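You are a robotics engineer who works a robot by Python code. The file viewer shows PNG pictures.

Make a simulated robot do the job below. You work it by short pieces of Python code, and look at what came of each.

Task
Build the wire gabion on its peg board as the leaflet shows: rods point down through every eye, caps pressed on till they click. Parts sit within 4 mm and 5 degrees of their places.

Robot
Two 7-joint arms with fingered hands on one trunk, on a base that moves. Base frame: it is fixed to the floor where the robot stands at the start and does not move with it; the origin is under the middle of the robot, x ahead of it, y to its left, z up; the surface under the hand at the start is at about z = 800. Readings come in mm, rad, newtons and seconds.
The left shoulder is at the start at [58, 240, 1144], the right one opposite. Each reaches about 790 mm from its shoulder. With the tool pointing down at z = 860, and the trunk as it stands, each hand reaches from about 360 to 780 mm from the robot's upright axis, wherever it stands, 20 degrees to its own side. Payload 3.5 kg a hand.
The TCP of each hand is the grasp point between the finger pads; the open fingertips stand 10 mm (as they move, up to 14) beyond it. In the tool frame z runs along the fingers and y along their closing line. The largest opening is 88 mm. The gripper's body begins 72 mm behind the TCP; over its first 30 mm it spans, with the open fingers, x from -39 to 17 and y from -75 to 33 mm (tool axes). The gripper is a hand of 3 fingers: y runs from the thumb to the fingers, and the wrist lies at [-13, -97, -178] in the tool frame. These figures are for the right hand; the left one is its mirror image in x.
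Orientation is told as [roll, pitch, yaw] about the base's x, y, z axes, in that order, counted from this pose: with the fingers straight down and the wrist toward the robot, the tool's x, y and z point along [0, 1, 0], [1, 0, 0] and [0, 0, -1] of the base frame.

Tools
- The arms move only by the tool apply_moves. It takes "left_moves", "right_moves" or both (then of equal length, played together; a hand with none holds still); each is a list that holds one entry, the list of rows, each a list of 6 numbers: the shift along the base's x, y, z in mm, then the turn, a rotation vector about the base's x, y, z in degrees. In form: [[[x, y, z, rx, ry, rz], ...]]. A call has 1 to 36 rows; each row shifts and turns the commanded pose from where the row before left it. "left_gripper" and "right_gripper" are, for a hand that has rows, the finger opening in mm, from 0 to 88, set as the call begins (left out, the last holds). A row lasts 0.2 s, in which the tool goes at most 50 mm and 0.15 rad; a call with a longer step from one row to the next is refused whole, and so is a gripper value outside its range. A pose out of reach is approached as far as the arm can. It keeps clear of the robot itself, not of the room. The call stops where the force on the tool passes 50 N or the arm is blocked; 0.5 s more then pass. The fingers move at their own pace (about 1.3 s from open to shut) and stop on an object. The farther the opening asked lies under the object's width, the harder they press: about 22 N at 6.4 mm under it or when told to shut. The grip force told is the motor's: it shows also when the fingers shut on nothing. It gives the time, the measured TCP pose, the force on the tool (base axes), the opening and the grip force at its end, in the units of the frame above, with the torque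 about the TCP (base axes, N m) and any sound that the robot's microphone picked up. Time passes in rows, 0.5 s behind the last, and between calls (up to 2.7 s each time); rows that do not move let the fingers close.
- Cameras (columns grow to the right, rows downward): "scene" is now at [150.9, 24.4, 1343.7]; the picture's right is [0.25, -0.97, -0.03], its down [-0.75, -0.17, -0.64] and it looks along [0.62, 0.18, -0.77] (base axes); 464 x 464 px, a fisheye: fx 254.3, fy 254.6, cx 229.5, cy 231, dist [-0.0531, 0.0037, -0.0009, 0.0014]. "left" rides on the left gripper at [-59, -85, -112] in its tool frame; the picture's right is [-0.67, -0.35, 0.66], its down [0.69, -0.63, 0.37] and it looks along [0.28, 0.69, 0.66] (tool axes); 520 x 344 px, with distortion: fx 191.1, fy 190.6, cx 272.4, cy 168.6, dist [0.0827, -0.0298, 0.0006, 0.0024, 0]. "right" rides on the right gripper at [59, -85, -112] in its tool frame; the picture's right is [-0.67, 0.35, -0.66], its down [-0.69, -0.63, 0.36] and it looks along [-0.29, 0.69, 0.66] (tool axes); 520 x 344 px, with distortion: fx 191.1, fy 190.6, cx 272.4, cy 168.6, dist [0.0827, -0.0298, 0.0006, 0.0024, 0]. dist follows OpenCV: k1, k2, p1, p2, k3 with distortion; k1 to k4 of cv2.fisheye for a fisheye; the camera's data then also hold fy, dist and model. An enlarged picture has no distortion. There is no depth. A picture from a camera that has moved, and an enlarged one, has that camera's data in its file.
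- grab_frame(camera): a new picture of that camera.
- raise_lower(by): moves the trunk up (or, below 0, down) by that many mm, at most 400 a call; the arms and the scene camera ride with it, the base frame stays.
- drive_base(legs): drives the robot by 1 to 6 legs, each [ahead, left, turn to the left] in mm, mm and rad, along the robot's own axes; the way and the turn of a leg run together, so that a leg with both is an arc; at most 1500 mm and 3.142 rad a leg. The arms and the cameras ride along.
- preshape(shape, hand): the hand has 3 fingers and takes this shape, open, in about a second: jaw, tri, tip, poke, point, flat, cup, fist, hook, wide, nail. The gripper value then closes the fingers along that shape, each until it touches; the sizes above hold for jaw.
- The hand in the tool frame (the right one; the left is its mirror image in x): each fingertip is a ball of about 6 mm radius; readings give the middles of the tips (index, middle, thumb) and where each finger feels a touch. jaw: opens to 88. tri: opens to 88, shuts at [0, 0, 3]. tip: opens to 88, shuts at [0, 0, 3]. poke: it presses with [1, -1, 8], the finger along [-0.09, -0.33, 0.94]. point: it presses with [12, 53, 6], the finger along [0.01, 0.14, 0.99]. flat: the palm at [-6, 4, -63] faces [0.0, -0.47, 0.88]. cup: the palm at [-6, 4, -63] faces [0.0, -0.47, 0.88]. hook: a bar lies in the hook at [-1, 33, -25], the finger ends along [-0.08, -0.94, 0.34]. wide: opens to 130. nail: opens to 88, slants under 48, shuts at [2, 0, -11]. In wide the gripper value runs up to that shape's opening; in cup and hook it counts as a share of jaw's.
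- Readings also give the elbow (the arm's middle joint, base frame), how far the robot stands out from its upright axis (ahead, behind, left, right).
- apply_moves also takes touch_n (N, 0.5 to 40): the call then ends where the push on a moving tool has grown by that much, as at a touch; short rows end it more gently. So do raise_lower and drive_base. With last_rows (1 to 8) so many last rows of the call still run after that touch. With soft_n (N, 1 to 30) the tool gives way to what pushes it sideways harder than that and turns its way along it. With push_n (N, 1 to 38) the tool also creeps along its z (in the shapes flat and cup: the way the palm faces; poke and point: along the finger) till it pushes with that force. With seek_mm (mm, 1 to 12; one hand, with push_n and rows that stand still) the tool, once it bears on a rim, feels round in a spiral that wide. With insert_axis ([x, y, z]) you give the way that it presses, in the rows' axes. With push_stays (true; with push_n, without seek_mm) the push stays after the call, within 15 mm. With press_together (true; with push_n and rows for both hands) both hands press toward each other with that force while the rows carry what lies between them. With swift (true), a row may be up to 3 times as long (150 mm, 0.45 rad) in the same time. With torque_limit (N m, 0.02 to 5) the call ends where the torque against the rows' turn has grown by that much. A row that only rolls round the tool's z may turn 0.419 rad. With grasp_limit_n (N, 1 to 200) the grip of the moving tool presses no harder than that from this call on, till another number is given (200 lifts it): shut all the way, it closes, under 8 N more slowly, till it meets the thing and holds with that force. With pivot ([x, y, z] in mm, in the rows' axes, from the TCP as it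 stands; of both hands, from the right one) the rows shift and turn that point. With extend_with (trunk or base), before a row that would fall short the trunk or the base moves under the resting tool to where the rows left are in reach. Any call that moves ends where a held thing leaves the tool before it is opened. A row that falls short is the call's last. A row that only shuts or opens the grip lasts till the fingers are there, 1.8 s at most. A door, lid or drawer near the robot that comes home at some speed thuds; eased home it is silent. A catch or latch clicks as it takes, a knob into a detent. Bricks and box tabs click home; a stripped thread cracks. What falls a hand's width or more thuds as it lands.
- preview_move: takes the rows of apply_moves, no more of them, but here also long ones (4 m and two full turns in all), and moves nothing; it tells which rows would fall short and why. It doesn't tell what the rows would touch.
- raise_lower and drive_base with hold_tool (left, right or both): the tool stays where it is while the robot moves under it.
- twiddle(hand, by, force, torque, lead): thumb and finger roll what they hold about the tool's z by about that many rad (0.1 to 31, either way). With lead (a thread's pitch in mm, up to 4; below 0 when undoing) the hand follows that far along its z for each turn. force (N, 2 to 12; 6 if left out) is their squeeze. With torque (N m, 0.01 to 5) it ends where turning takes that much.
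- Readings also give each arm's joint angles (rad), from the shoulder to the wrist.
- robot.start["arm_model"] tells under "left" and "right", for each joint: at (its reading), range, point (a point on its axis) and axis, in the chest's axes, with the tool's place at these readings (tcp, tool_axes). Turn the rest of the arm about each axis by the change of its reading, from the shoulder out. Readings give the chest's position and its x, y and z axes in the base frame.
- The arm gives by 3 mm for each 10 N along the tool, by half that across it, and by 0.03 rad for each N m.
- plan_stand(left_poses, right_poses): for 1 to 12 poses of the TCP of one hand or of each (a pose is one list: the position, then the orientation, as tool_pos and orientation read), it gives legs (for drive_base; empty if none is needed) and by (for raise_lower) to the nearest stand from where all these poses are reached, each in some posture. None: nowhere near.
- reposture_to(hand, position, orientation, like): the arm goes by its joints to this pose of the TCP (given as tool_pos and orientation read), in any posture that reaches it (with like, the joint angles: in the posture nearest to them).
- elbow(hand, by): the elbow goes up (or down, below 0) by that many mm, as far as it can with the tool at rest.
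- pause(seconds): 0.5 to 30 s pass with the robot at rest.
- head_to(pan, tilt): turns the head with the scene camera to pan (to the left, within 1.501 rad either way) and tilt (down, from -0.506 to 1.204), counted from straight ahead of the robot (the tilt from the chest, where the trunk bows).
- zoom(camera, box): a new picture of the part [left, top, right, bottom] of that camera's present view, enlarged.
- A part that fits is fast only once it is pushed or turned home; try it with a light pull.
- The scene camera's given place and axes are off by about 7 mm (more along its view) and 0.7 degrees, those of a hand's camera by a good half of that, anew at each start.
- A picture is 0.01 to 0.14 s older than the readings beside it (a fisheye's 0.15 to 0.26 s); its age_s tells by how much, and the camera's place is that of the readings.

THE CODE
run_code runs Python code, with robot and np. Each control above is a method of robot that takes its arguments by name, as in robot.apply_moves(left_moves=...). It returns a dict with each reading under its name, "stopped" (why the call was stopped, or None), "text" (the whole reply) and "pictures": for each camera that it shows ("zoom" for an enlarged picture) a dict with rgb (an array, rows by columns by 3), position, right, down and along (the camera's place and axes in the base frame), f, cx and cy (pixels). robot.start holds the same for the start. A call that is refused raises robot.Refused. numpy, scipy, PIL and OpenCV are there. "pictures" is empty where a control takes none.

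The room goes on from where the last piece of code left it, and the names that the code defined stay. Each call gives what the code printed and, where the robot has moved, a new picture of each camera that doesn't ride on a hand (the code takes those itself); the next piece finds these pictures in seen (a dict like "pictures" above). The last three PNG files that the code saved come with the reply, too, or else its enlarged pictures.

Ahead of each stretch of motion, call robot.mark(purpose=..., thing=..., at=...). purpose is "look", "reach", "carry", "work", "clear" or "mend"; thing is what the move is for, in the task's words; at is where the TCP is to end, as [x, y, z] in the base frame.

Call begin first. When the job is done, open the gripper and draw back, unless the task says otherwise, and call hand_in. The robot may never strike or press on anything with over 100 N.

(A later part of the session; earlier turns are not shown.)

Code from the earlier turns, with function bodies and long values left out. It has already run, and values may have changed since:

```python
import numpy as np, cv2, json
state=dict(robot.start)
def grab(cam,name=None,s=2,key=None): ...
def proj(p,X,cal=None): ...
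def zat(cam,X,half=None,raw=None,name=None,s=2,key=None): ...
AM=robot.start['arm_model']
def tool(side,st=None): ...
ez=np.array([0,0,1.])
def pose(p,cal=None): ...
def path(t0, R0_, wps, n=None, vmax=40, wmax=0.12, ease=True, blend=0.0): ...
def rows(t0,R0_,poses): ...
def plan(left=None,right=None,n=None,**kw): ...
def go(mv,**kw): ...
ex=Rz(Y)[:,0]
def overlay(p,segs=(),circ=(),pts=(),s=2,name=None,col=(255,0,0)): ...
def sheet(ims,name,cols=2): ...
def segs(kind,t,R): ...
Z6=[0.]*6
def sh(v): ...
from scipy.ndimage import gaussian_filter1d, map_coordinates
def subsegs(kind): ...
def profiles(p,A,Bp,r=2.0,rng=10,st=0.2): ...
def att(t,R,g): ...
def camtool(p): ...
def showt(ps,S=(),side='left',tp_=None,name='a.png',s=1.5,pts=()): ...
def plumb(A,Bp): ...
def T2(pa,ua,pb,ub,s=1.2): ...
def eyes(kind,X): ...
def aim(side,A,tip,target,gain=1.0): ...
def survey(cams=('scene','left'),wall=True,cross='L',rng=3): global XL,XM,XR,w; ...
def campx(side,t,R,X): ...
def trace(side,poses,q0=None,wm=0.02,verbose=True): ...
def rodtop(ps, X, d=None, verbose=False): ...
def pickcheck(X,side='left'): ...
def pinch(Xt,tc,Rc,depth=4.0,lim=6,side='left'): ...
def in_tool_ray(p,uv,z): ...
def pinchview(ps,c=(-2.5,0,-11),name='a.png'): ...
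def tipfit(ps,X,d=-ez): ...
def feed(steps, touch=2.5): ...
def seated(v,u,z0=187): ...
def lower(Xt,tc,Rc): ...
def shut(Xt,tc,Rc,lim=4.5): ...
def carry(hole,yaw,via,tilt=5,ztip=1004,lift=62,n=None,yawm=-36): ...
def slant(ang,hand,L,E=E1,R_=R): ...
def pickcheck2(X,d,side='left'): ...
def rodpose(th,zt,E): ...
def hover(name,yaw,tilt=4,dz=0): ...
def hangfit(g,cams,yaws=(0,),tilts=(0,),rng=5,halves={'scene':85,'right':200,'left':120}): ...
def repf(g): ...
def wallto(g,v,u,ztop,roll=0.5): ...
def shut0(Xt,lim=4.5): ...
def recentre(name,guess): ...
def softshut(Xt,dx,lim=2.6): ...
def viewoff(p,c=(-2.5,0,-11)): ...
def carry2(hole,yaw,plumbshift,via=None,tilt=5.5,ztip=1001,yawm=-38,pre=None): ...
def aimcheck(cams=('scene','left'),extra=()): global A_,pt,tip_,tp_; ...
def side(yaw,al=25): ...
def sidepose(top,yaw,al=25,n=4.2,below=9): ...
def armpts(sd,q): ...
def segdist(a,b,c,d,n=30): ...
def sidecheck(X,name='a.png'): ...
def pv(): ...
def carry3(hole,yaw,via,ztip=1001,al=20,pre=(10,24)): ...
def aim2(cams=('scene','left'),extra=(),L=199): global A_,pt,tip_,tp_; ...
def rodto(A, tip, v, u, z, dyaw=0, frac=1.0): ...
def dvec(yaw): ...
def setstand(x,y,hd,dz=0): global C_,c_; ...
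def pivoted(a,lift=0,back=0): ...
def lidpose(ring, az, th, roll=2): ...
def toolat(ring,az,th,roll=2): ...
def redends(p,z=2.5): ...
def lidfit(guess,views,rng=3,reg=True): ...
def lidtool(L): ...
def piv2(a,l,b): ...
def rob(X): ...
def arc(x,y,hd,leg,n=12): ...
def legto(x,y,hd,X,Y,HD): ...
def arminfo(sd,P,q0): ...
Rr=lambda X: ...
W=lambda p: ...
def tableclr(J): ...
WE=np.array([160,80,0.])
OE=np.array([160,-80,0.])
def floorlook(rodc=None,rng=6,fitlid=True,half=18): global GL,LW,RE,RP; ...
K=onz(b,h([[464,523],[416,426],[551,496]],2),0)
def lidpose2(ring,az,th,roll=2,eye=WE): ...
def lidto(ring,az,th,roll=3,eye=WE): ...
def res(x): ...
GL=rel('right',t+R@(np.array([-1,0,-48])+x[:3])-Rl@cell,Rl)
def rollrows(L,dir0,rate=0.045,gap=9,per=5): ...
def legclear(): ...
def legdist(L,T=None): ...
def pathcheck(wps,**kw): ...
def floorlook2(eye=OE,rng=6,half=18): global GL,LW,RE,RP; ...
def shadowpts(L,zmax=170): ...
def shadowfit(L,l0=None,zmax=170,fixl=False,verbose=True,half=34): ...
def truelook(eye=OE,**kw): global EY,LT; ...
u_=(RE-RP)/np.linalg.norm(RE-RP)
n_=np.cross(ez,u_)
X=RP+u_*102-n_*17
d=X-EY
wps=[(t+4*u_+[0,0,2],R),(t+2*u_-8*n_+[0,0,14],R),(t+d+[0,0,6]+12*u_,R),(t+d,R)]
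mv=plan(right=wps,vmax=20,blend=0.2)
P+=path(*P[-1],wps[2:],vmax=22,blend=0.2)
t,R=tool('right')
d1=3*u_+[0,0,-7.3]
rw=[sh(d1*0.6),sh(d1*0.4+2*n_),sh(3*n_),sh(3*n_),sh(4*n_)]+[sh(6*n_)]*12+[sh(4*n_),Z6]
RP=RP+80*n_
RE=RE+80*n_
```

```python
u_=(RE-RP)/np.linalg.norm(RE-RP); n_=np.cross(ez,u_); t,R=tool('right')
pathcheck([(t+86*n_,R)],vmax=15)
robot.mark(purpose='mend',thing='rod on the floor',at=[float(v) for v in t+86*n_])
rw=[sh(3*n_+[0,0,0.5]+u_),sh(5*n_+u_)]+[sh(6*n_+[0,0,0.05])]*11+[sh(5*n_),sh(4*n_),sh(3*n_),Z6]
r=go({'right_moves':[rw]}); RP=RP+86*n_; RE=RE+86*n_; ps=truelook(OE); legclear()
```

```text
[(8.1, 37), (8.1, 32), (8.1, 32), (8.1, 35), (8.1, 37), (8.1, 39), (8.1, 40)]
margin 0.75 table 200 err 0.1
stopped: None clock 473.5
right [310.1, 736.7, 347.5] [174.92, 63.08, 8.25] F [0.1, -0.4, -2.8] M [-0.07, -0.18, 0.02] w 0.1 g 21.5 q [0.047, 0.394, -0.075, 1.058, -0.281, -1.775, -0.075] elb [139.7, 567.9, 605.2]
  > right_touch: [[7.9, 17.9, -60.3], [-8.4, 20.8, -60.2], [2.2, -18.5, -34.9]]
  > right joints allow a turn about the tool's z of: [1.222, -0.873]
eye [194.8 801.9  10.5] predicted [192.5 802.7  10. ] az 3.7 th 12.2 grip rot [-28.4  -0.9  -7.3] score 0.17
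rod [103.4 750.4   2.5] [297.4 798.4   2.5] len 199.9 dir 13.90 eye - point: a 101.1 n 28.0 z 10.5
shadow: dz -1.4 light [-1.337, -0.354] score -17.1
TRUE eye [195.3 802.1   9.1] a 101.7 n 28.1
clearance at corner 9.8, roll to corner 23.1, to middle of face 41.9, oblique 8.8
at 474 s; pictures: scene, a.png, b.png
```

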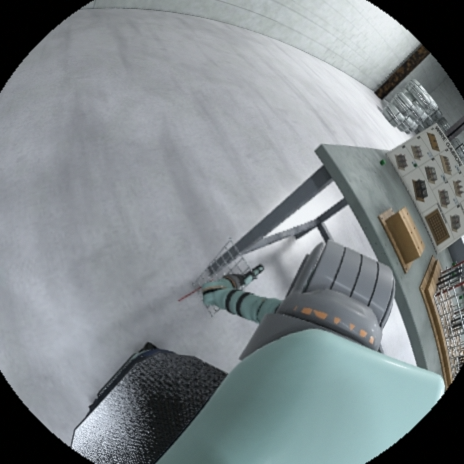

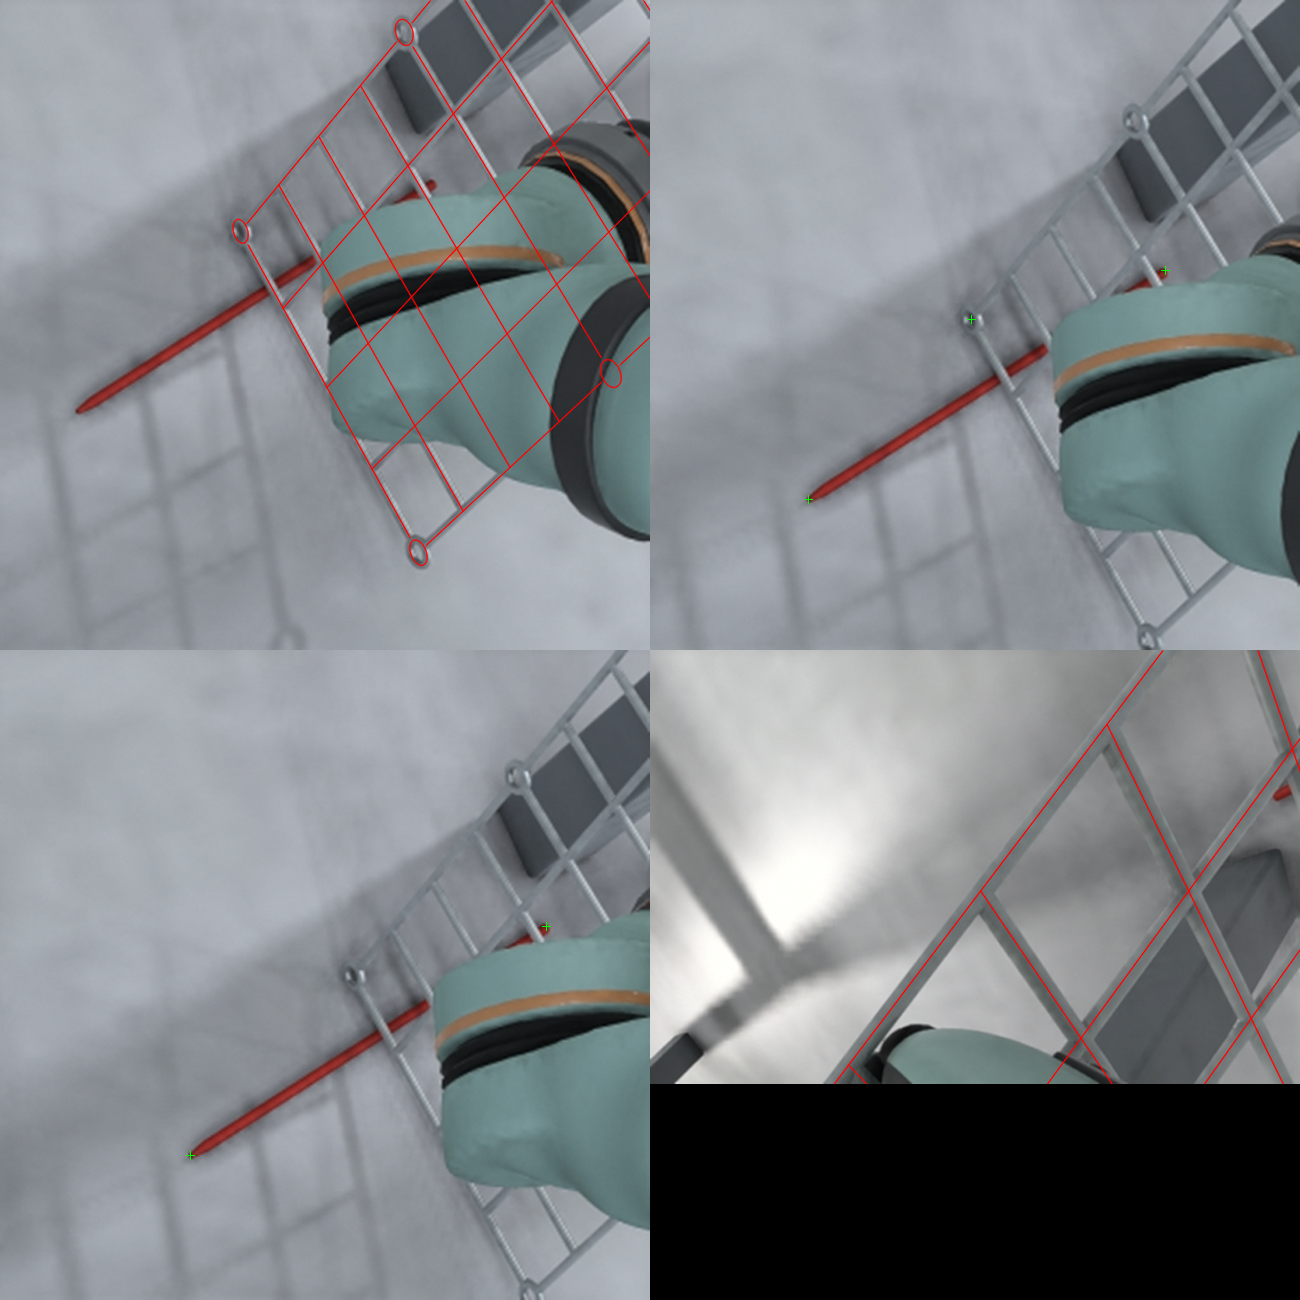

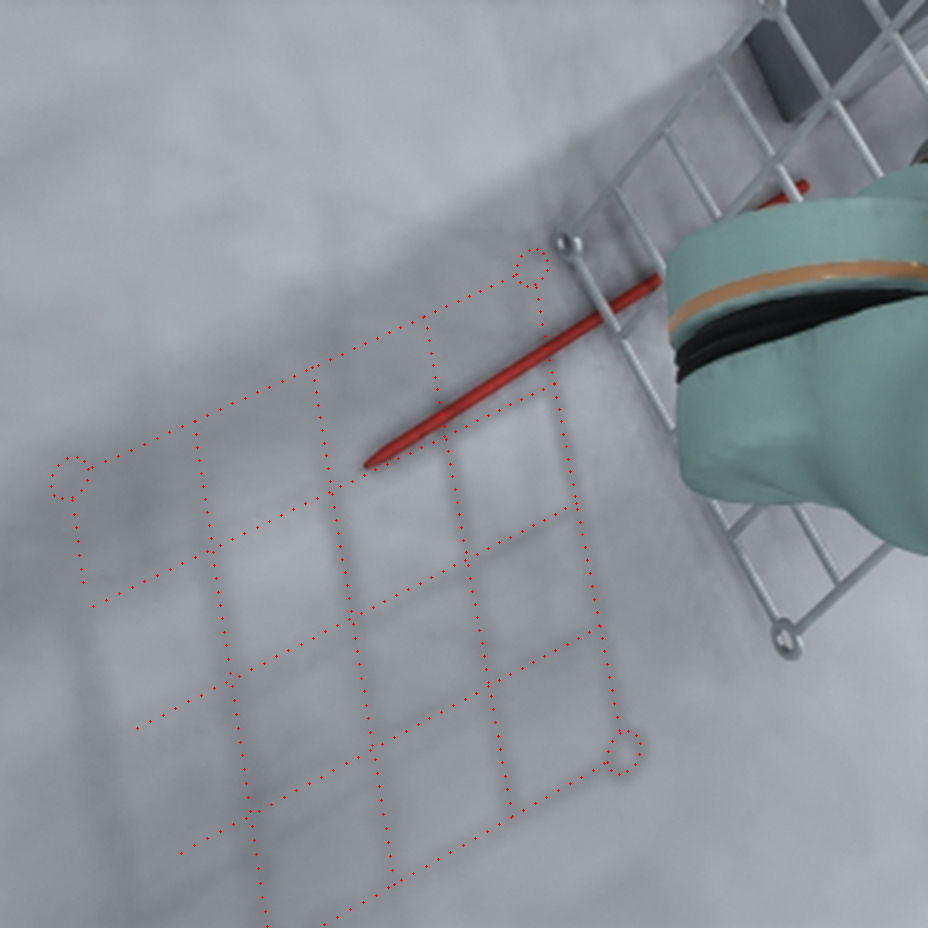

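```python
u_=(RE-RP)/np.linalg.norm(RE-RP); n_=np.cross(ez,u_); t,R=tool('right')
robot.mark(purpose='mend',thing='rod on the floor',at=[float(v) for v in t+2*n_])
rw=[sh(-4*n_+[0,0,6]),sh(-10*n_+[0,0,3]),sh(-14*n_),sh(-13*n_+[0,0,-1]),sh(-4*n_+[0,0,-5]+u_),sh([0,0,-4.4]+u_),sh(3*n_),sh(4*n_)]
rw+=[sh(5*n_+[0,0,-0.16])]*7+[sh(3*n_+[0,0,-0.1]),sh(2*n_),Z6]
print(np.array(rw)[:,:3].sum(0)@np.c_[u_,n_,ez])
r=go({'right_moves':[rw]}); RP=RP+40*n_; RE=RE+40*n_; ps=truelook(OE); legclear()
```

```text
[ 2.   2.  -2.6]
stopped: None clock 477.4
right [311.3, 739.3, 343.1] [174.92, 63.08, 8.25] F [0.5, 0.3, -3.3] M [-0.07, -0.19, 0.02] w 0.1 g 21.8 q [0.059, 0.408, -0.094, 1.04, -0.26, -1.777, -0.063] elb [136.0, 573.2, 603.4]
  > right_touch: [[7.8, 18.0, -61.2], [-8.5, 20.7, -60.2], [1.9, -18.2, -34.7]]
  > right joints allow a turn about the tool's z of: [1.222, -0.698]
eye [194.3 804.8   9.4] predicted [196.  804.5   6.1] az 3.7 th 12.5 grip rot [-28.7  -0.9  -7.3] score 0.16
rod [ 93.3 790.    2.5] [288.5 836.2   2.5] len 200.6 dir 13.31 eye - point: a 101.6 n -8.9 z 9.4
shadow: dz -2.2 light [-1.333, -0.36] score -20.1
TRUE eye [195.1 805.1   7.2] a 102.6 n -8.7
clearance at corner 10.2, roll to corner -15.6, to middle of face 3.2, oblique 8.2
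at 477 s; pictures: scene, a.png, b.png
```

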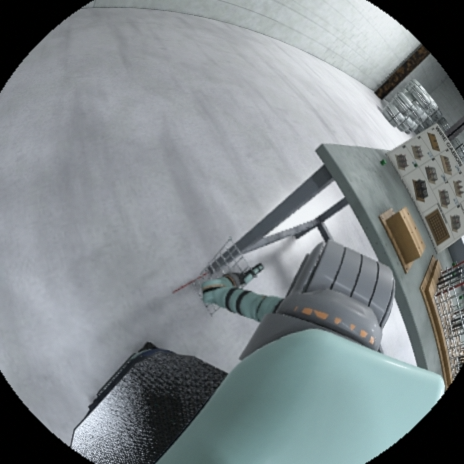

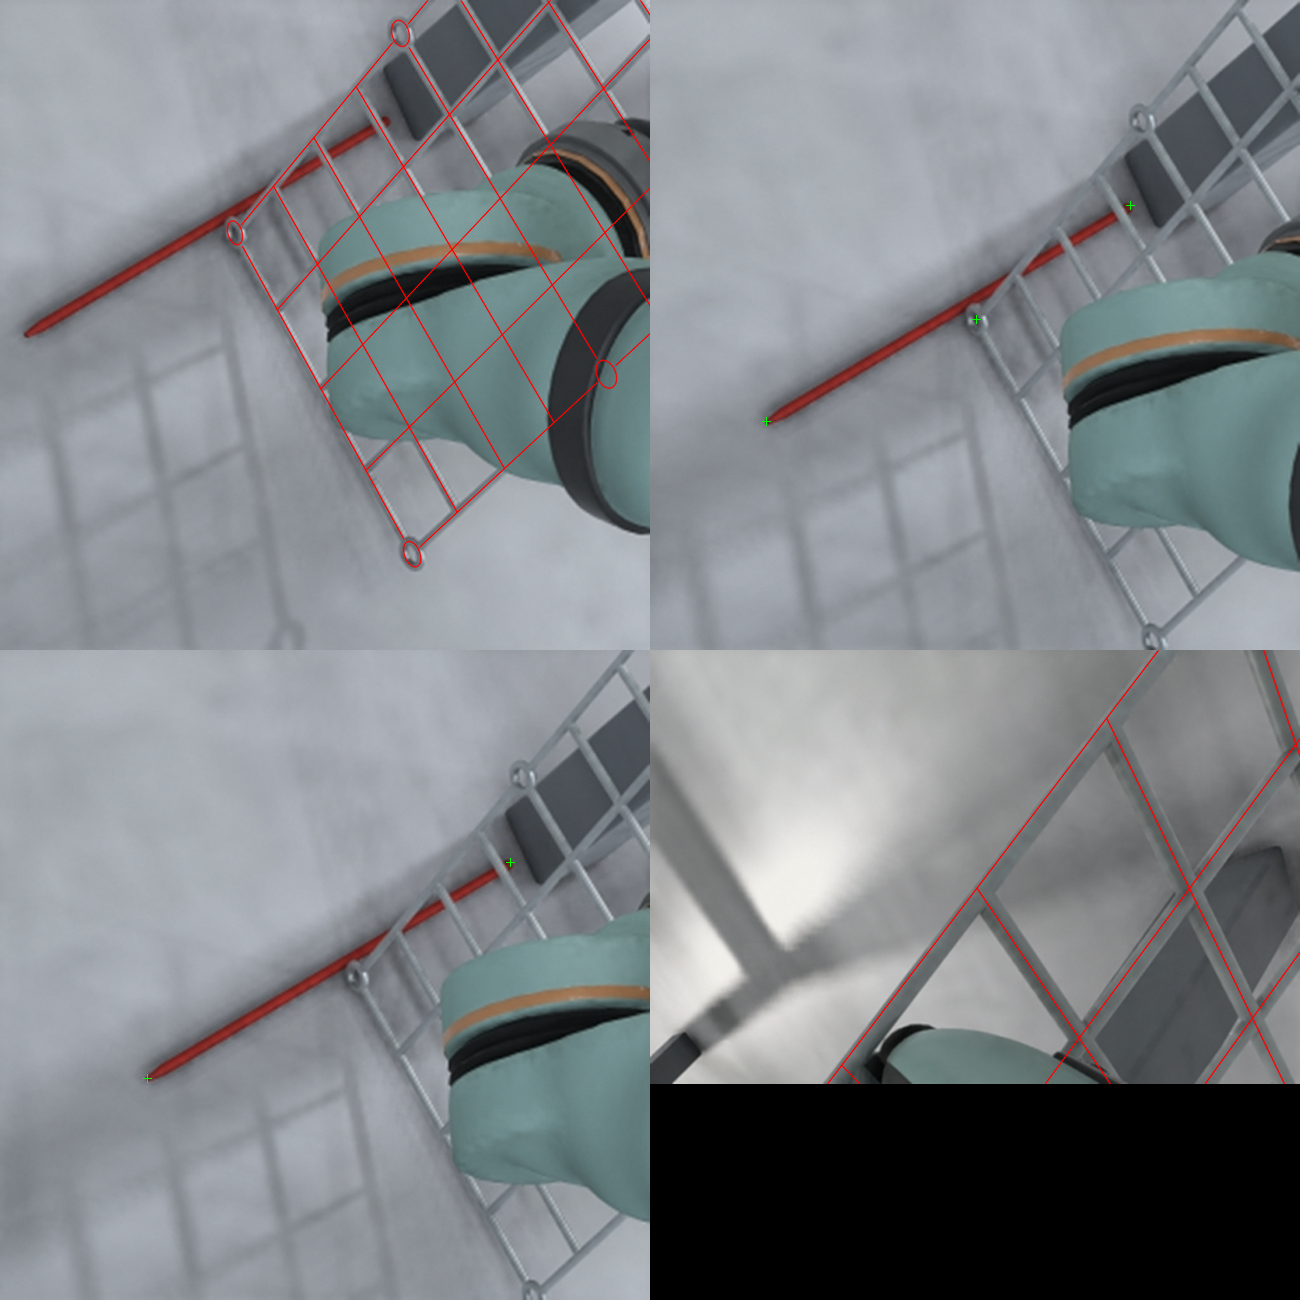

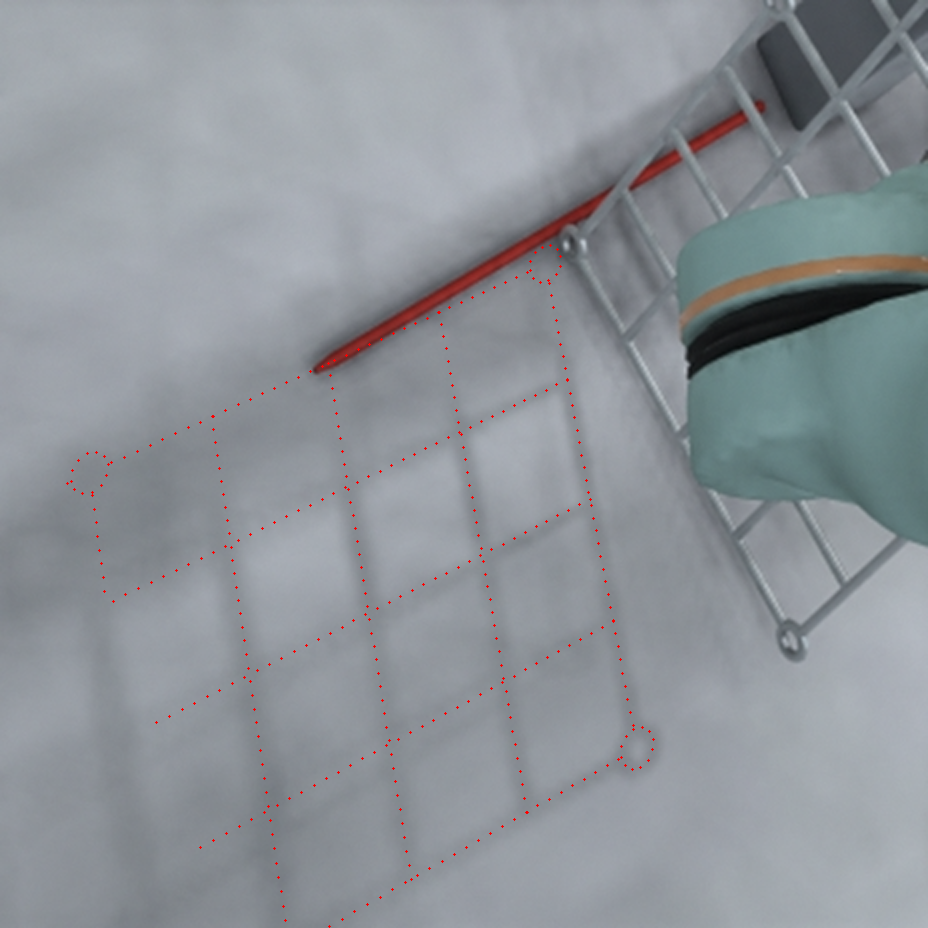

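```python
u_=(RE-RP)/np.linalg.norm(RE-RP); n_=np.cross(ez,u_); AZ=np.degrees(np.arctan2(u_[1],u_[0]))
gap=((K[0]-(RP+200*u_))@ex)/(u_@ex); FE=RP+(200+gap)*u_; FE[2]=0; print('gap',gap,'flat end at',FE)
def eyeat(al,th,s=0,over=0):
    a=np.radians(al); t_=np.radians(th); L_=200-s
    x=-2.5*np.sin(a)-L_*np.cos(a); z=2.5*np.cos(a)+L_*np.sin(a)
    if s==0: x+=-1.5+5.4*np.sin(t_); z+=-1+5.4*np.cos(t_)
    return FE+u_*(x+over)+[0,0,z]
W_=[lidto(RP-9*u_+[0,0,11],AZ,20,-12,OE)]+[lidto(eyeat(al,th,0,ov),AZ,th,-12,OE) for al,th,ov in[(0,20,6),(12,15,12),(24,10,18),(36,4,24)]]+[lidto(eyeat(30,0,60,24),AZ,0,-12,OE),lidto(eyeat(30,0,60,0)+[0,0,30]-30*u_,AZ,-10,-12,OE)]
Q=arminfo('right',W_,state['right_joint angles']); print([legdist(att(*T,GL),T) for T in W_]); print(AM['right']['range'])
cam=pose(grab('scene'))[1]; print('cam',cam)
for T,q in zip(W_,Q):
    J=armpts('right',q)[0]; e=att(*T,GL); e=e[0]+e[1]@OE; S=np.linspace(e,cam,200); pts=np.vstack([np.linspace(J[3],J[5],20),np.linspace(J[5],T[0],10)])
    print('sight clearance',np.linalg.norm(S[:,None]-pts[None],axis=2).min().round(0),'wrist rob',rob(J[5]).round(0),'WE rob',rob(att(*T,GL)[0]+att(*T,GL)[1]@WE).round(0))
t,R=tool('right'); print(robot.preview_move(right_moves=[rows(t,R,W_)])['text'])
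```

```text
gap 12.484024237652093 flat end at [300.1 838.9   0. ]
    [251. 758. 331.] [0.03, 0.4, -0.21, 1.21, -0.29, -1.75, -0.13] m 0.80 el [140. 562. 607.] wr [ 62. 692. 363.] err 0.1 table 208
    [279. 764. 324.] [0.05, 0.44, -0.22, 1.12, -0.29, -1.66, -0.12] m 0.85 el [146. 574. 609.] wr [ 89. 699. 356.] err 0.1 table 202
    [260. 760. 378.] [-0.06, 0.41, -0.15, 1.38, -0.31, -1.86, -0.18] m 0.81 el [155. 543. 621.] wr [ 69. 694. 392.] err 0.1 table 192
    [249. 757. 427.] [-0.14, 0.38, -0.1, 1.57, -0.34, -2.0, -0.24] m 0.78 el [160. 520. 631.] wr [ 57. 691. 424.] err 0.1 table 185
    [239. 755. 472.] [-0.18, 0.34, -0.06, 1.69, -0.4, -2.11, -0.29] m 0.75 el [160. 503. 637.] wr [ 49. 689. 448.] err 0.1 table 184
    [256. 759. 423.] [-0.05, 0.34, -0.07, 1.35, -0.47, -2.05, -0.15] m 0.74 el [140. 534. 613.] wr [ 68. 694. 386.] err 0.1 table 206
    [144. 732. 455.] [0.01, 0.08, -0.06, 1.39, -0.68, -2.35, -0.12] m 0.48 el [ 71. 503. 592.] wr [-35. 669. 383.] err 0.0 table 259
[71, 55, 65, 74, 82, 69, 150]
[[-1.15192, 2.96706], [-0.40143, 2.56563], [-2.56563, 2.56563], [0.03491, 2.51327], [-2.86234, 2.86234], [-2.86234, 2.86234], [-3.00197, 3.00197]]
cam [-226.3  638.  1029.7]
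sight clearance 93.0 wrist rob [ 201. -351.  363.] WE rob [ 120. -385.   45.]
sight clearance 99.0 wrist rob [ 194. -378.  356.] WE rob [ 112. -412.   38.]
sight clearance 82.0 wrist rob [ 199. -358.  392.] WE rob [ 110. -418.   80.]
sight clearance 70.0 wrist rob [ 203. -347.  424.] WE rob [ 106. -433.  121.]
sight clearance 62.0 wrist rob [ 205. -338.  448.] WE rob [ 100. -454.  157.]
sight clearance 62.0 wrist rob [ 200. -357.  386.] WE rob [  88. -492.  105.]
sight clearance 55.0 wrist rob [ 230. -256.  383.] WE rob [ 105. -435.  135.]
every row is in reach
right fingertips at the last pose, as now bent (base frame): [[146.0, 728.0, 458.0], [135.0, 738.0, 460.0], [140.0, 731.0, 459.0]]
at 477 s; pictures: scene
```

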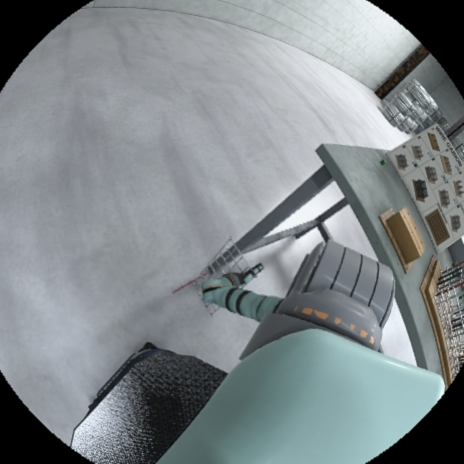

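```python
t,R=tool('right'); Ta=lidto(RP-12*u_+[0,0,13.5],AZ,20,-12,OE)
P=[(t-3*n_+[0,0,4],R),(t-5*n_-6*u_+[0,0,12],R)]; P+=path(*P[-1],[(Ta[0]+[0,0,6],Ta[1]),Ta],vmax=14,wmax=0.04,blend=0.2)
for T in P: L=att(*T,GL); print((L[0]+L[1]@OE).round(0),legdist(L,T),end='; ')
robot.mark(purpose='mend',thing='rod on the floor',at=[float(v) for v in Ta[0]])
r=go({'right_moves':[rows(t,R,P)+[Z6]]}); ps=truelook(OE)
```

```text
[195. 802.  13.] 38; [190. 799.  21.] 43; [180. 798.  21.] 50; [160. 796.  21.] 63; [140. 794.  21.] 75; [121. 792.  21.] 73; [102. 790.  21.] 72; [ 83. 787.  22.] 73; [ 82. 787.  16.] 73; stopped: None clock 479.7
right [247.8, 757.1, 335.0] [174.58, 70.65, 17.76] F [-0.2, -1.3, -3.2] M [0.02, -0.22, -0.02] w 0.1 g 22.5 q [0.01, 0.396, -0.199, 1.257, -0.295, -1.759, -0.148] elb [141.8, 555.1, 610.9]
  > right_touch: [[7.8, 18.1, -61.5], [-8.9, 21.4, -59.5], [1.1, -18.3, -34.7]]
  > right joints allow a turn about the tool's z of: [1.396, -1.047]
eye [ 82.8 789.6  14.3] predicted [ 80.6 787.7  18. ] az 12.8 th 20.1 grip rot [-28.7  -0.4  -7.3] score 0.19
rod [ 93.7 790.1   2.5] [288.4 836.1   2.5] len 200.1 dir 13.29 eye - point: a -10.7 n 2.1 z 14.3
shadow: dz -1.6 light [-1.365, -0.381] score -22.8
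TRUE eye [ 83.2 789.8  12.8] a -10.2 n 2.2
at 480 s; pictures: scene, a.png, b.png
```

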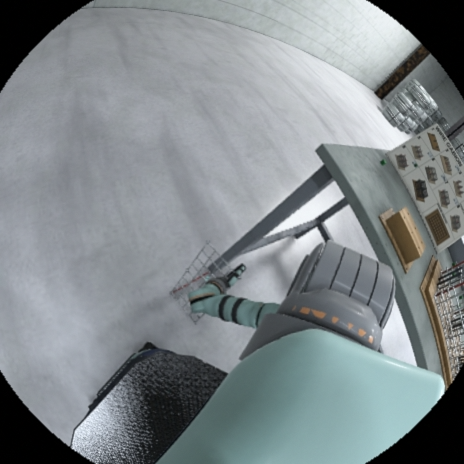

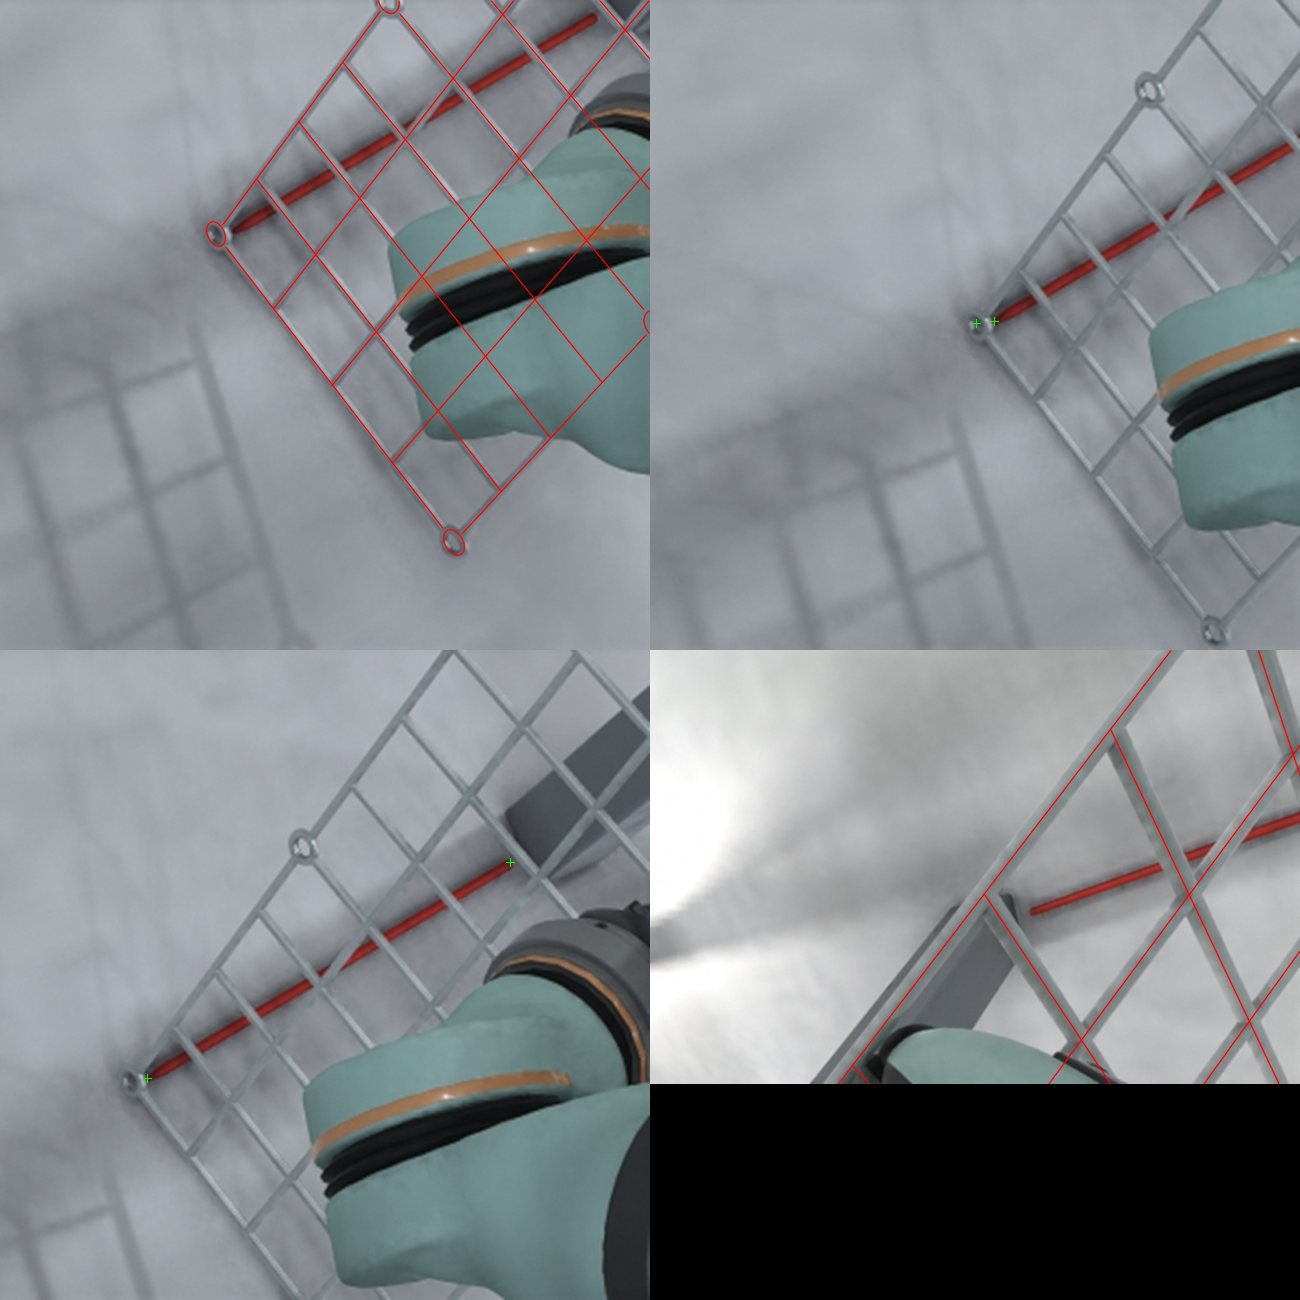

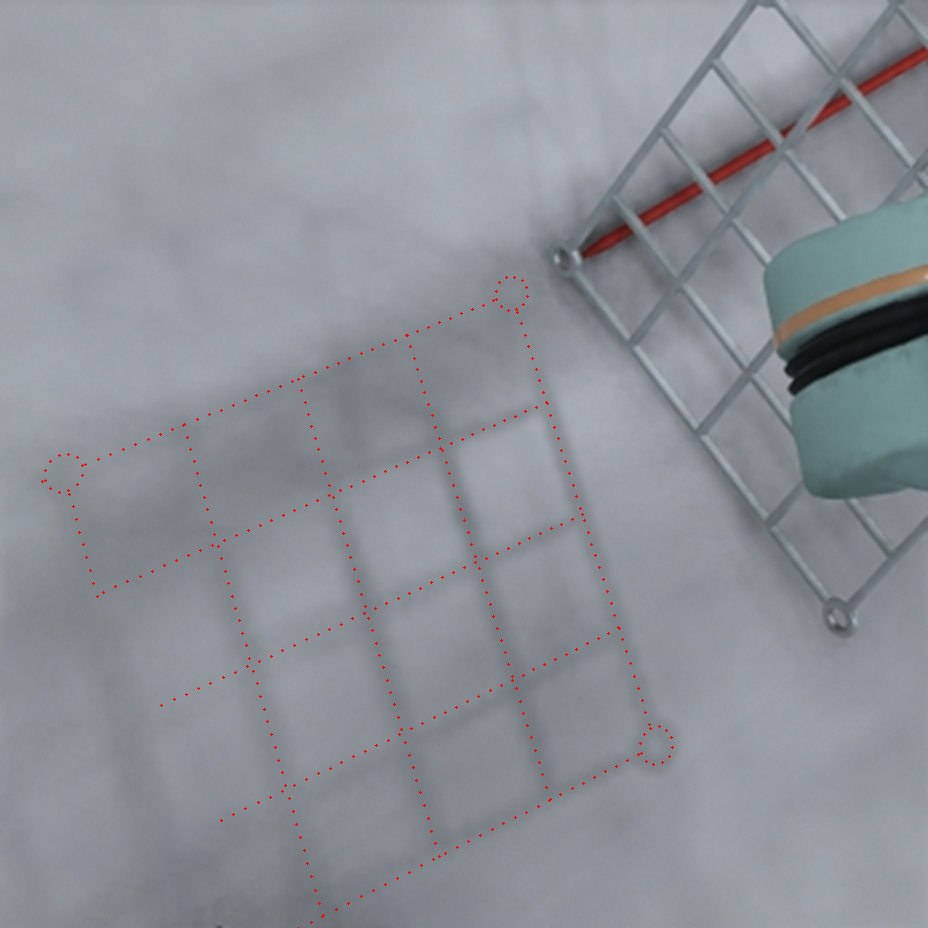

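```python
def ringloc(L,eye=OE,half=19,rad=50,show_=True,z=None):
    SS=subsegs('flat'); k=np.linalg.norm(SS.mean(1)-eye,axis=1)<rad; X=L[0]+L[1]@eye
    p=zat('scene',X,half=half); cam=pose(p)[1]; d=(X-cam)/np.linalg.norm(X-cam); a=np.cross(d,ez); a/=np.linalg.norm(a); b=np.cross(d,a)
    A=L[0]+SS[k,0]@L[1].T; Bp=L[0]+SS[k,1]@L[1].T; I,m,Rs=profiles(p,A,Bp,2.0,10,0.2); Qs=gaussian_filter1d(Rs,1.5,axis=1); ar=np.arange(len(m))
    best=max((Qs[ar,np.round((m@(x*a+y*b)+10)/0.2).astype(int)].mean(),x,y) for x in np.arange(-3,3.01,0.1) for y in np.arange(-3,3.01,0.1))
    dX=best[1]*a+best[2]*b; dX=dX-d*dX[2]/d[2]
    if z is not None: dX=dX+d*(z-X[2])/d[2]
    return X+dX,dX,p,best[0]
def closeup(X,L=None,name='c.png',pts=()):
    p=zat('scene',X,half=19); uv=proj(p,X)[0]; a=overlay(p,s=6,pts=pts); b=overlay(p,segs('flat',*L) if L is not None else (),s=6,pts=pts)
    x,y=int(uv[0]*6),int(uv[1]*6); c=lambda im: im[max(y-330,0):y+330,max(x-330,0):x+330]
    sheet([c(a),c(b)],name)
E1,dX,p,sc=ringloc(LT); print('local',E1,dX,sc,'a %.1f n %.1f'%((E1-RP)@u_,(E1-RP)@n_))
d=-((E1-RP)@n_)*n_+3*u_+[0,0,6.2-E1[2]]; print(d)
t,R=tool('right'); robot.mark(purpose='mend',thing='rod on the floor',at=[float(v) for v in t+d])
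r=go({'right_moves':[[sh(d*0.5),sh(d*0.35),sh(d*0.15),Z6]]}); ps=truelook(OE)
E1,dX,p,sc=ringloc(LT); print('local',E1,dX,sc,'a %.1f n %.1f'%((E1-RP)@u_,(E1-RP)@n_)); closeup(E1,(LT[0]+dX,LT[1]))
```

```text
local [ 83.5 789.5  12.8] [ 0.3 -0.3  0. ] 0.2068233 a -10.0 n 1.8
[ 3.3 -1.1 -6.6]
stopped: None clock 480.5
right [251.2, 755.7, 326.6] [174.35, 70.65, 17.82] F [-0.4, 0.0, -2.6] M [-0.04, -0.3, -0.01] w 0.1 g 22.0 q [0.028, 0.396, -0.208, 1.206, -0.304, -1.737, -0.131] elb [138.2, 560.1, 606.0]
  > right_touch: [[7.9, 17.8, -61.1], [-8.9, 21.5, -59.9], [1.6, -17.2, -36.1]]
  > right joints allow a turn about the tool's z of: [1.396, -1.047]
eye [ 83.7 787.5   7.8] predicted [ 86.2 787.    5.8] az 12.5 th 20.8 grip rot [-29.5   0.   -7.4] score 0.17
rod [ 93.4 790.    2.5] [288.4 836.1   2.5] len 200.3 dir 13.30 eye - point: a -10.0 n -0.1 z 7.8
shadow: dz -0.2 light [-1.374, -0.386] score -22.2
TRUE eye [ 83.8 787.6   7.6] a -9.9 n -0.1
local [ 84.  787.4   7.6] [ 0.2 -0.1  0. ] 0.18175723 a -9.7 n -0.3
at 481 s; pictures: scene, a.png, b.png, c.png
```

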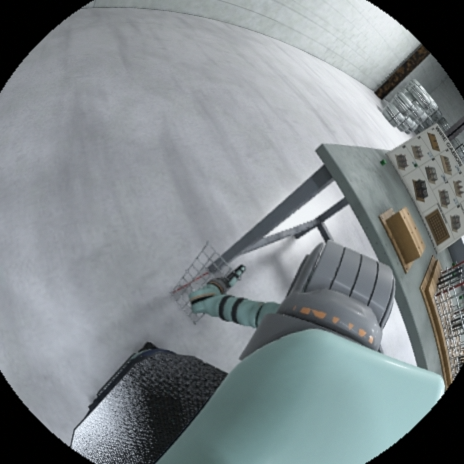

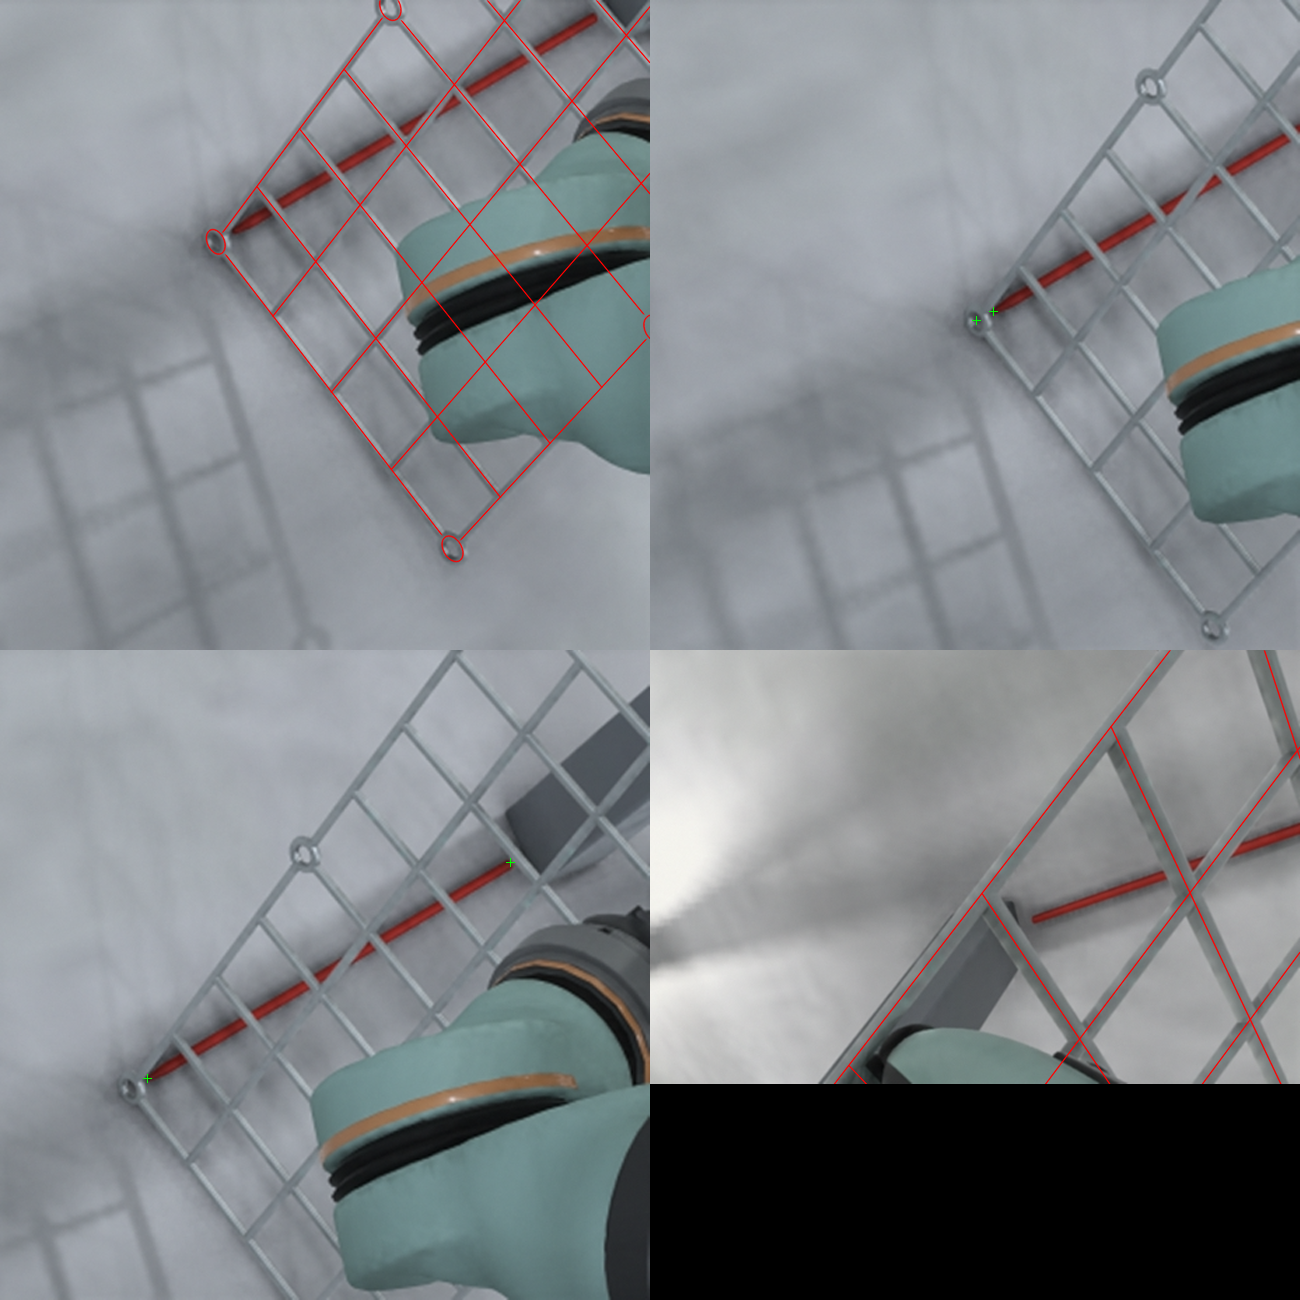

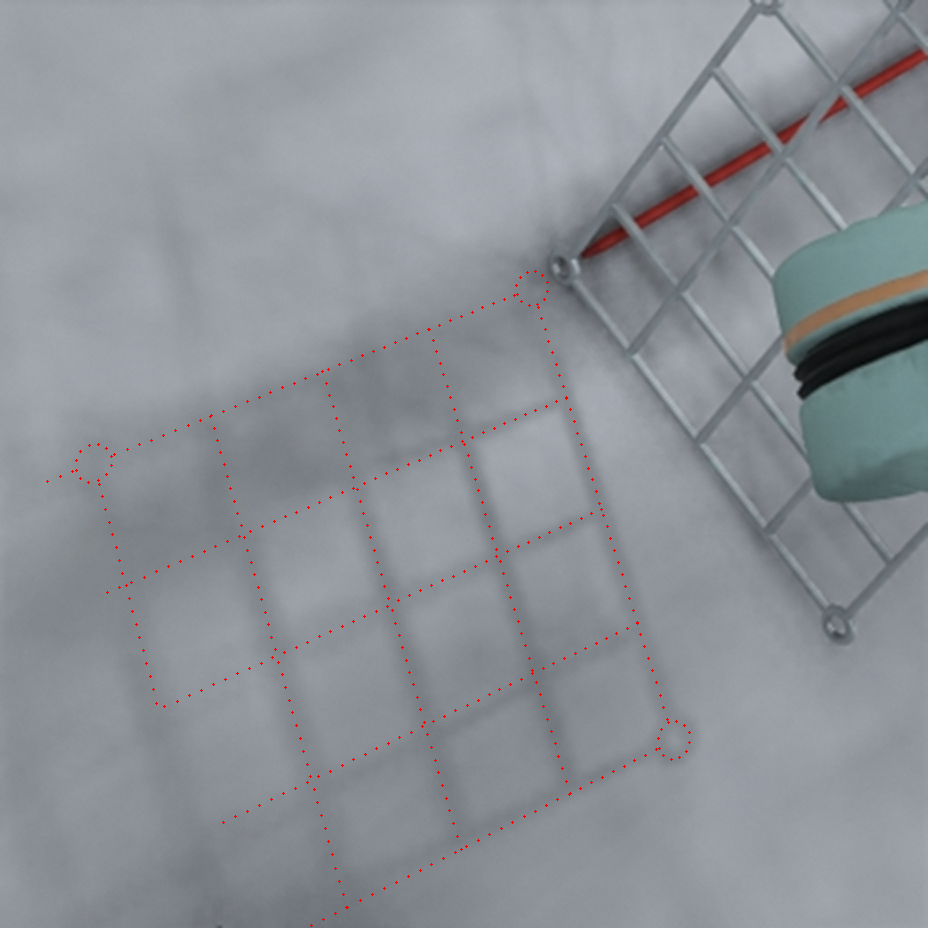

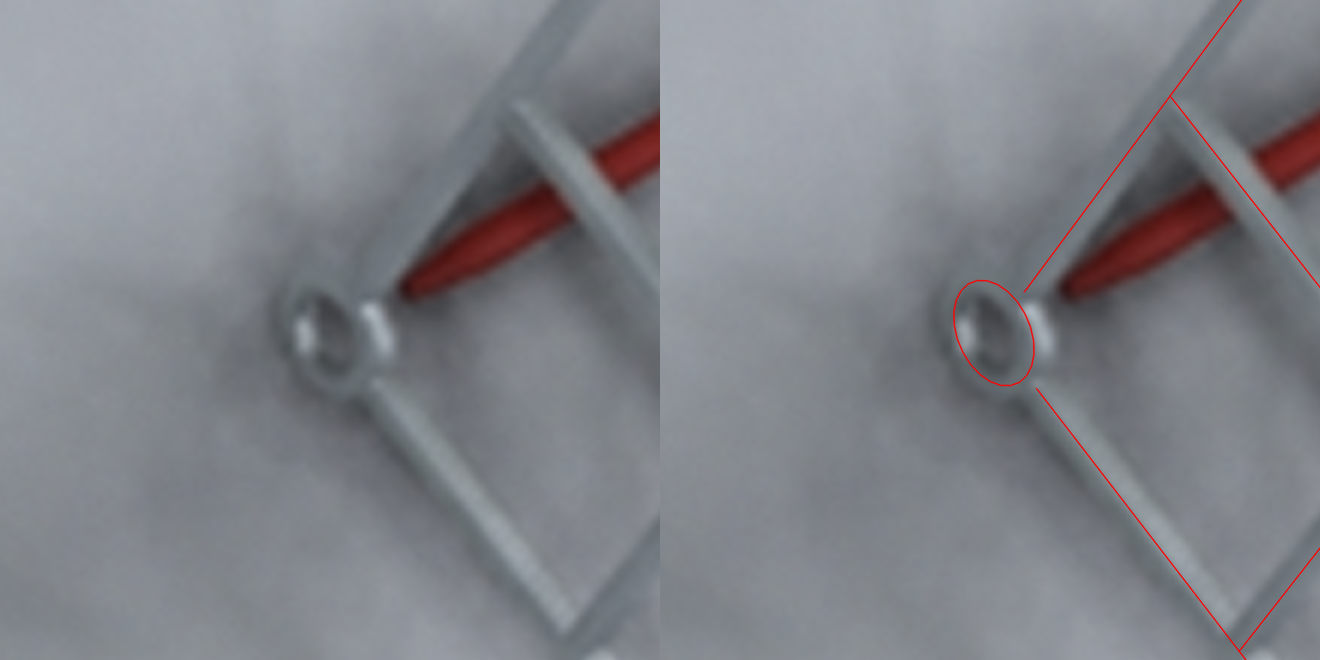

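```python
t,R=tool('right'); robot.mark(purpose='mend',thing='rod on the floor',at=[float(v) for v in t+29*u_])
rw=[sh(2*u_+0.2*n_+[0,0,-0.1])]+[sh(4*u_+[0,0,-0.2])]*5+[sh(3*u_),sh(2*u_),sh(2*u_),Z6]
r=go({'right_moves':[rw]}); ps=truelook(OE)
E1,dX,p,sc=ringloc(LT); print('local',E1,dX,sc,'a %.1f n %.1f'%((E1-RP)@u_,(E1-RP)@n_),'to leg',(FE-E1)@u_); closeup(E1,(LT[0]+dX,LT[1]))
```

```text
stopped: None clock 482.7
right [279.5, 764.0, 326.8] [174.12, 70.7, 17.3] F [-0.9, -0.5, -2.3] M [-0.03, -0.12, 0.05] w 0.1 g 21.7 q [0.028, 0.445, -0.206, 1.155, -0.297, -1.662, -0.134] elb [152.0, 569.9, 611.4]
  > right_touch: [[8.0, 18.1, -61.0], [-8.9, 20.6, -60.2], [2.6, -16.4, -34.8]]
  > right joints allow a turn about the tool's z of: [1.396, -0.873]
eye [103.2 792.4  10.4] predicted [112.  796.2   8. ] az 13.4 th 22.0 grip rot [-30.5  -1.1  -6.7] score 0.18
rod [104.7 794.1   2.5] [296.6 839.    2.5] len 197.1 dir 13.19 eye - point: a -1.9 n -1.3 z 10.4
shadow: dz -0.8 light [-1.356, -0.371] score -22.1
TRUE eye [103.4 792.5   9.7] a -1.6 n -1.2
local [103.3 792.9   9.7] [-0.2  0.4  0. ] 0.19277889 a -1.7 n -0.8 to leg 202.14118652238662
at 483 s; pictures: scene, a.png, b.png, c.png
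```

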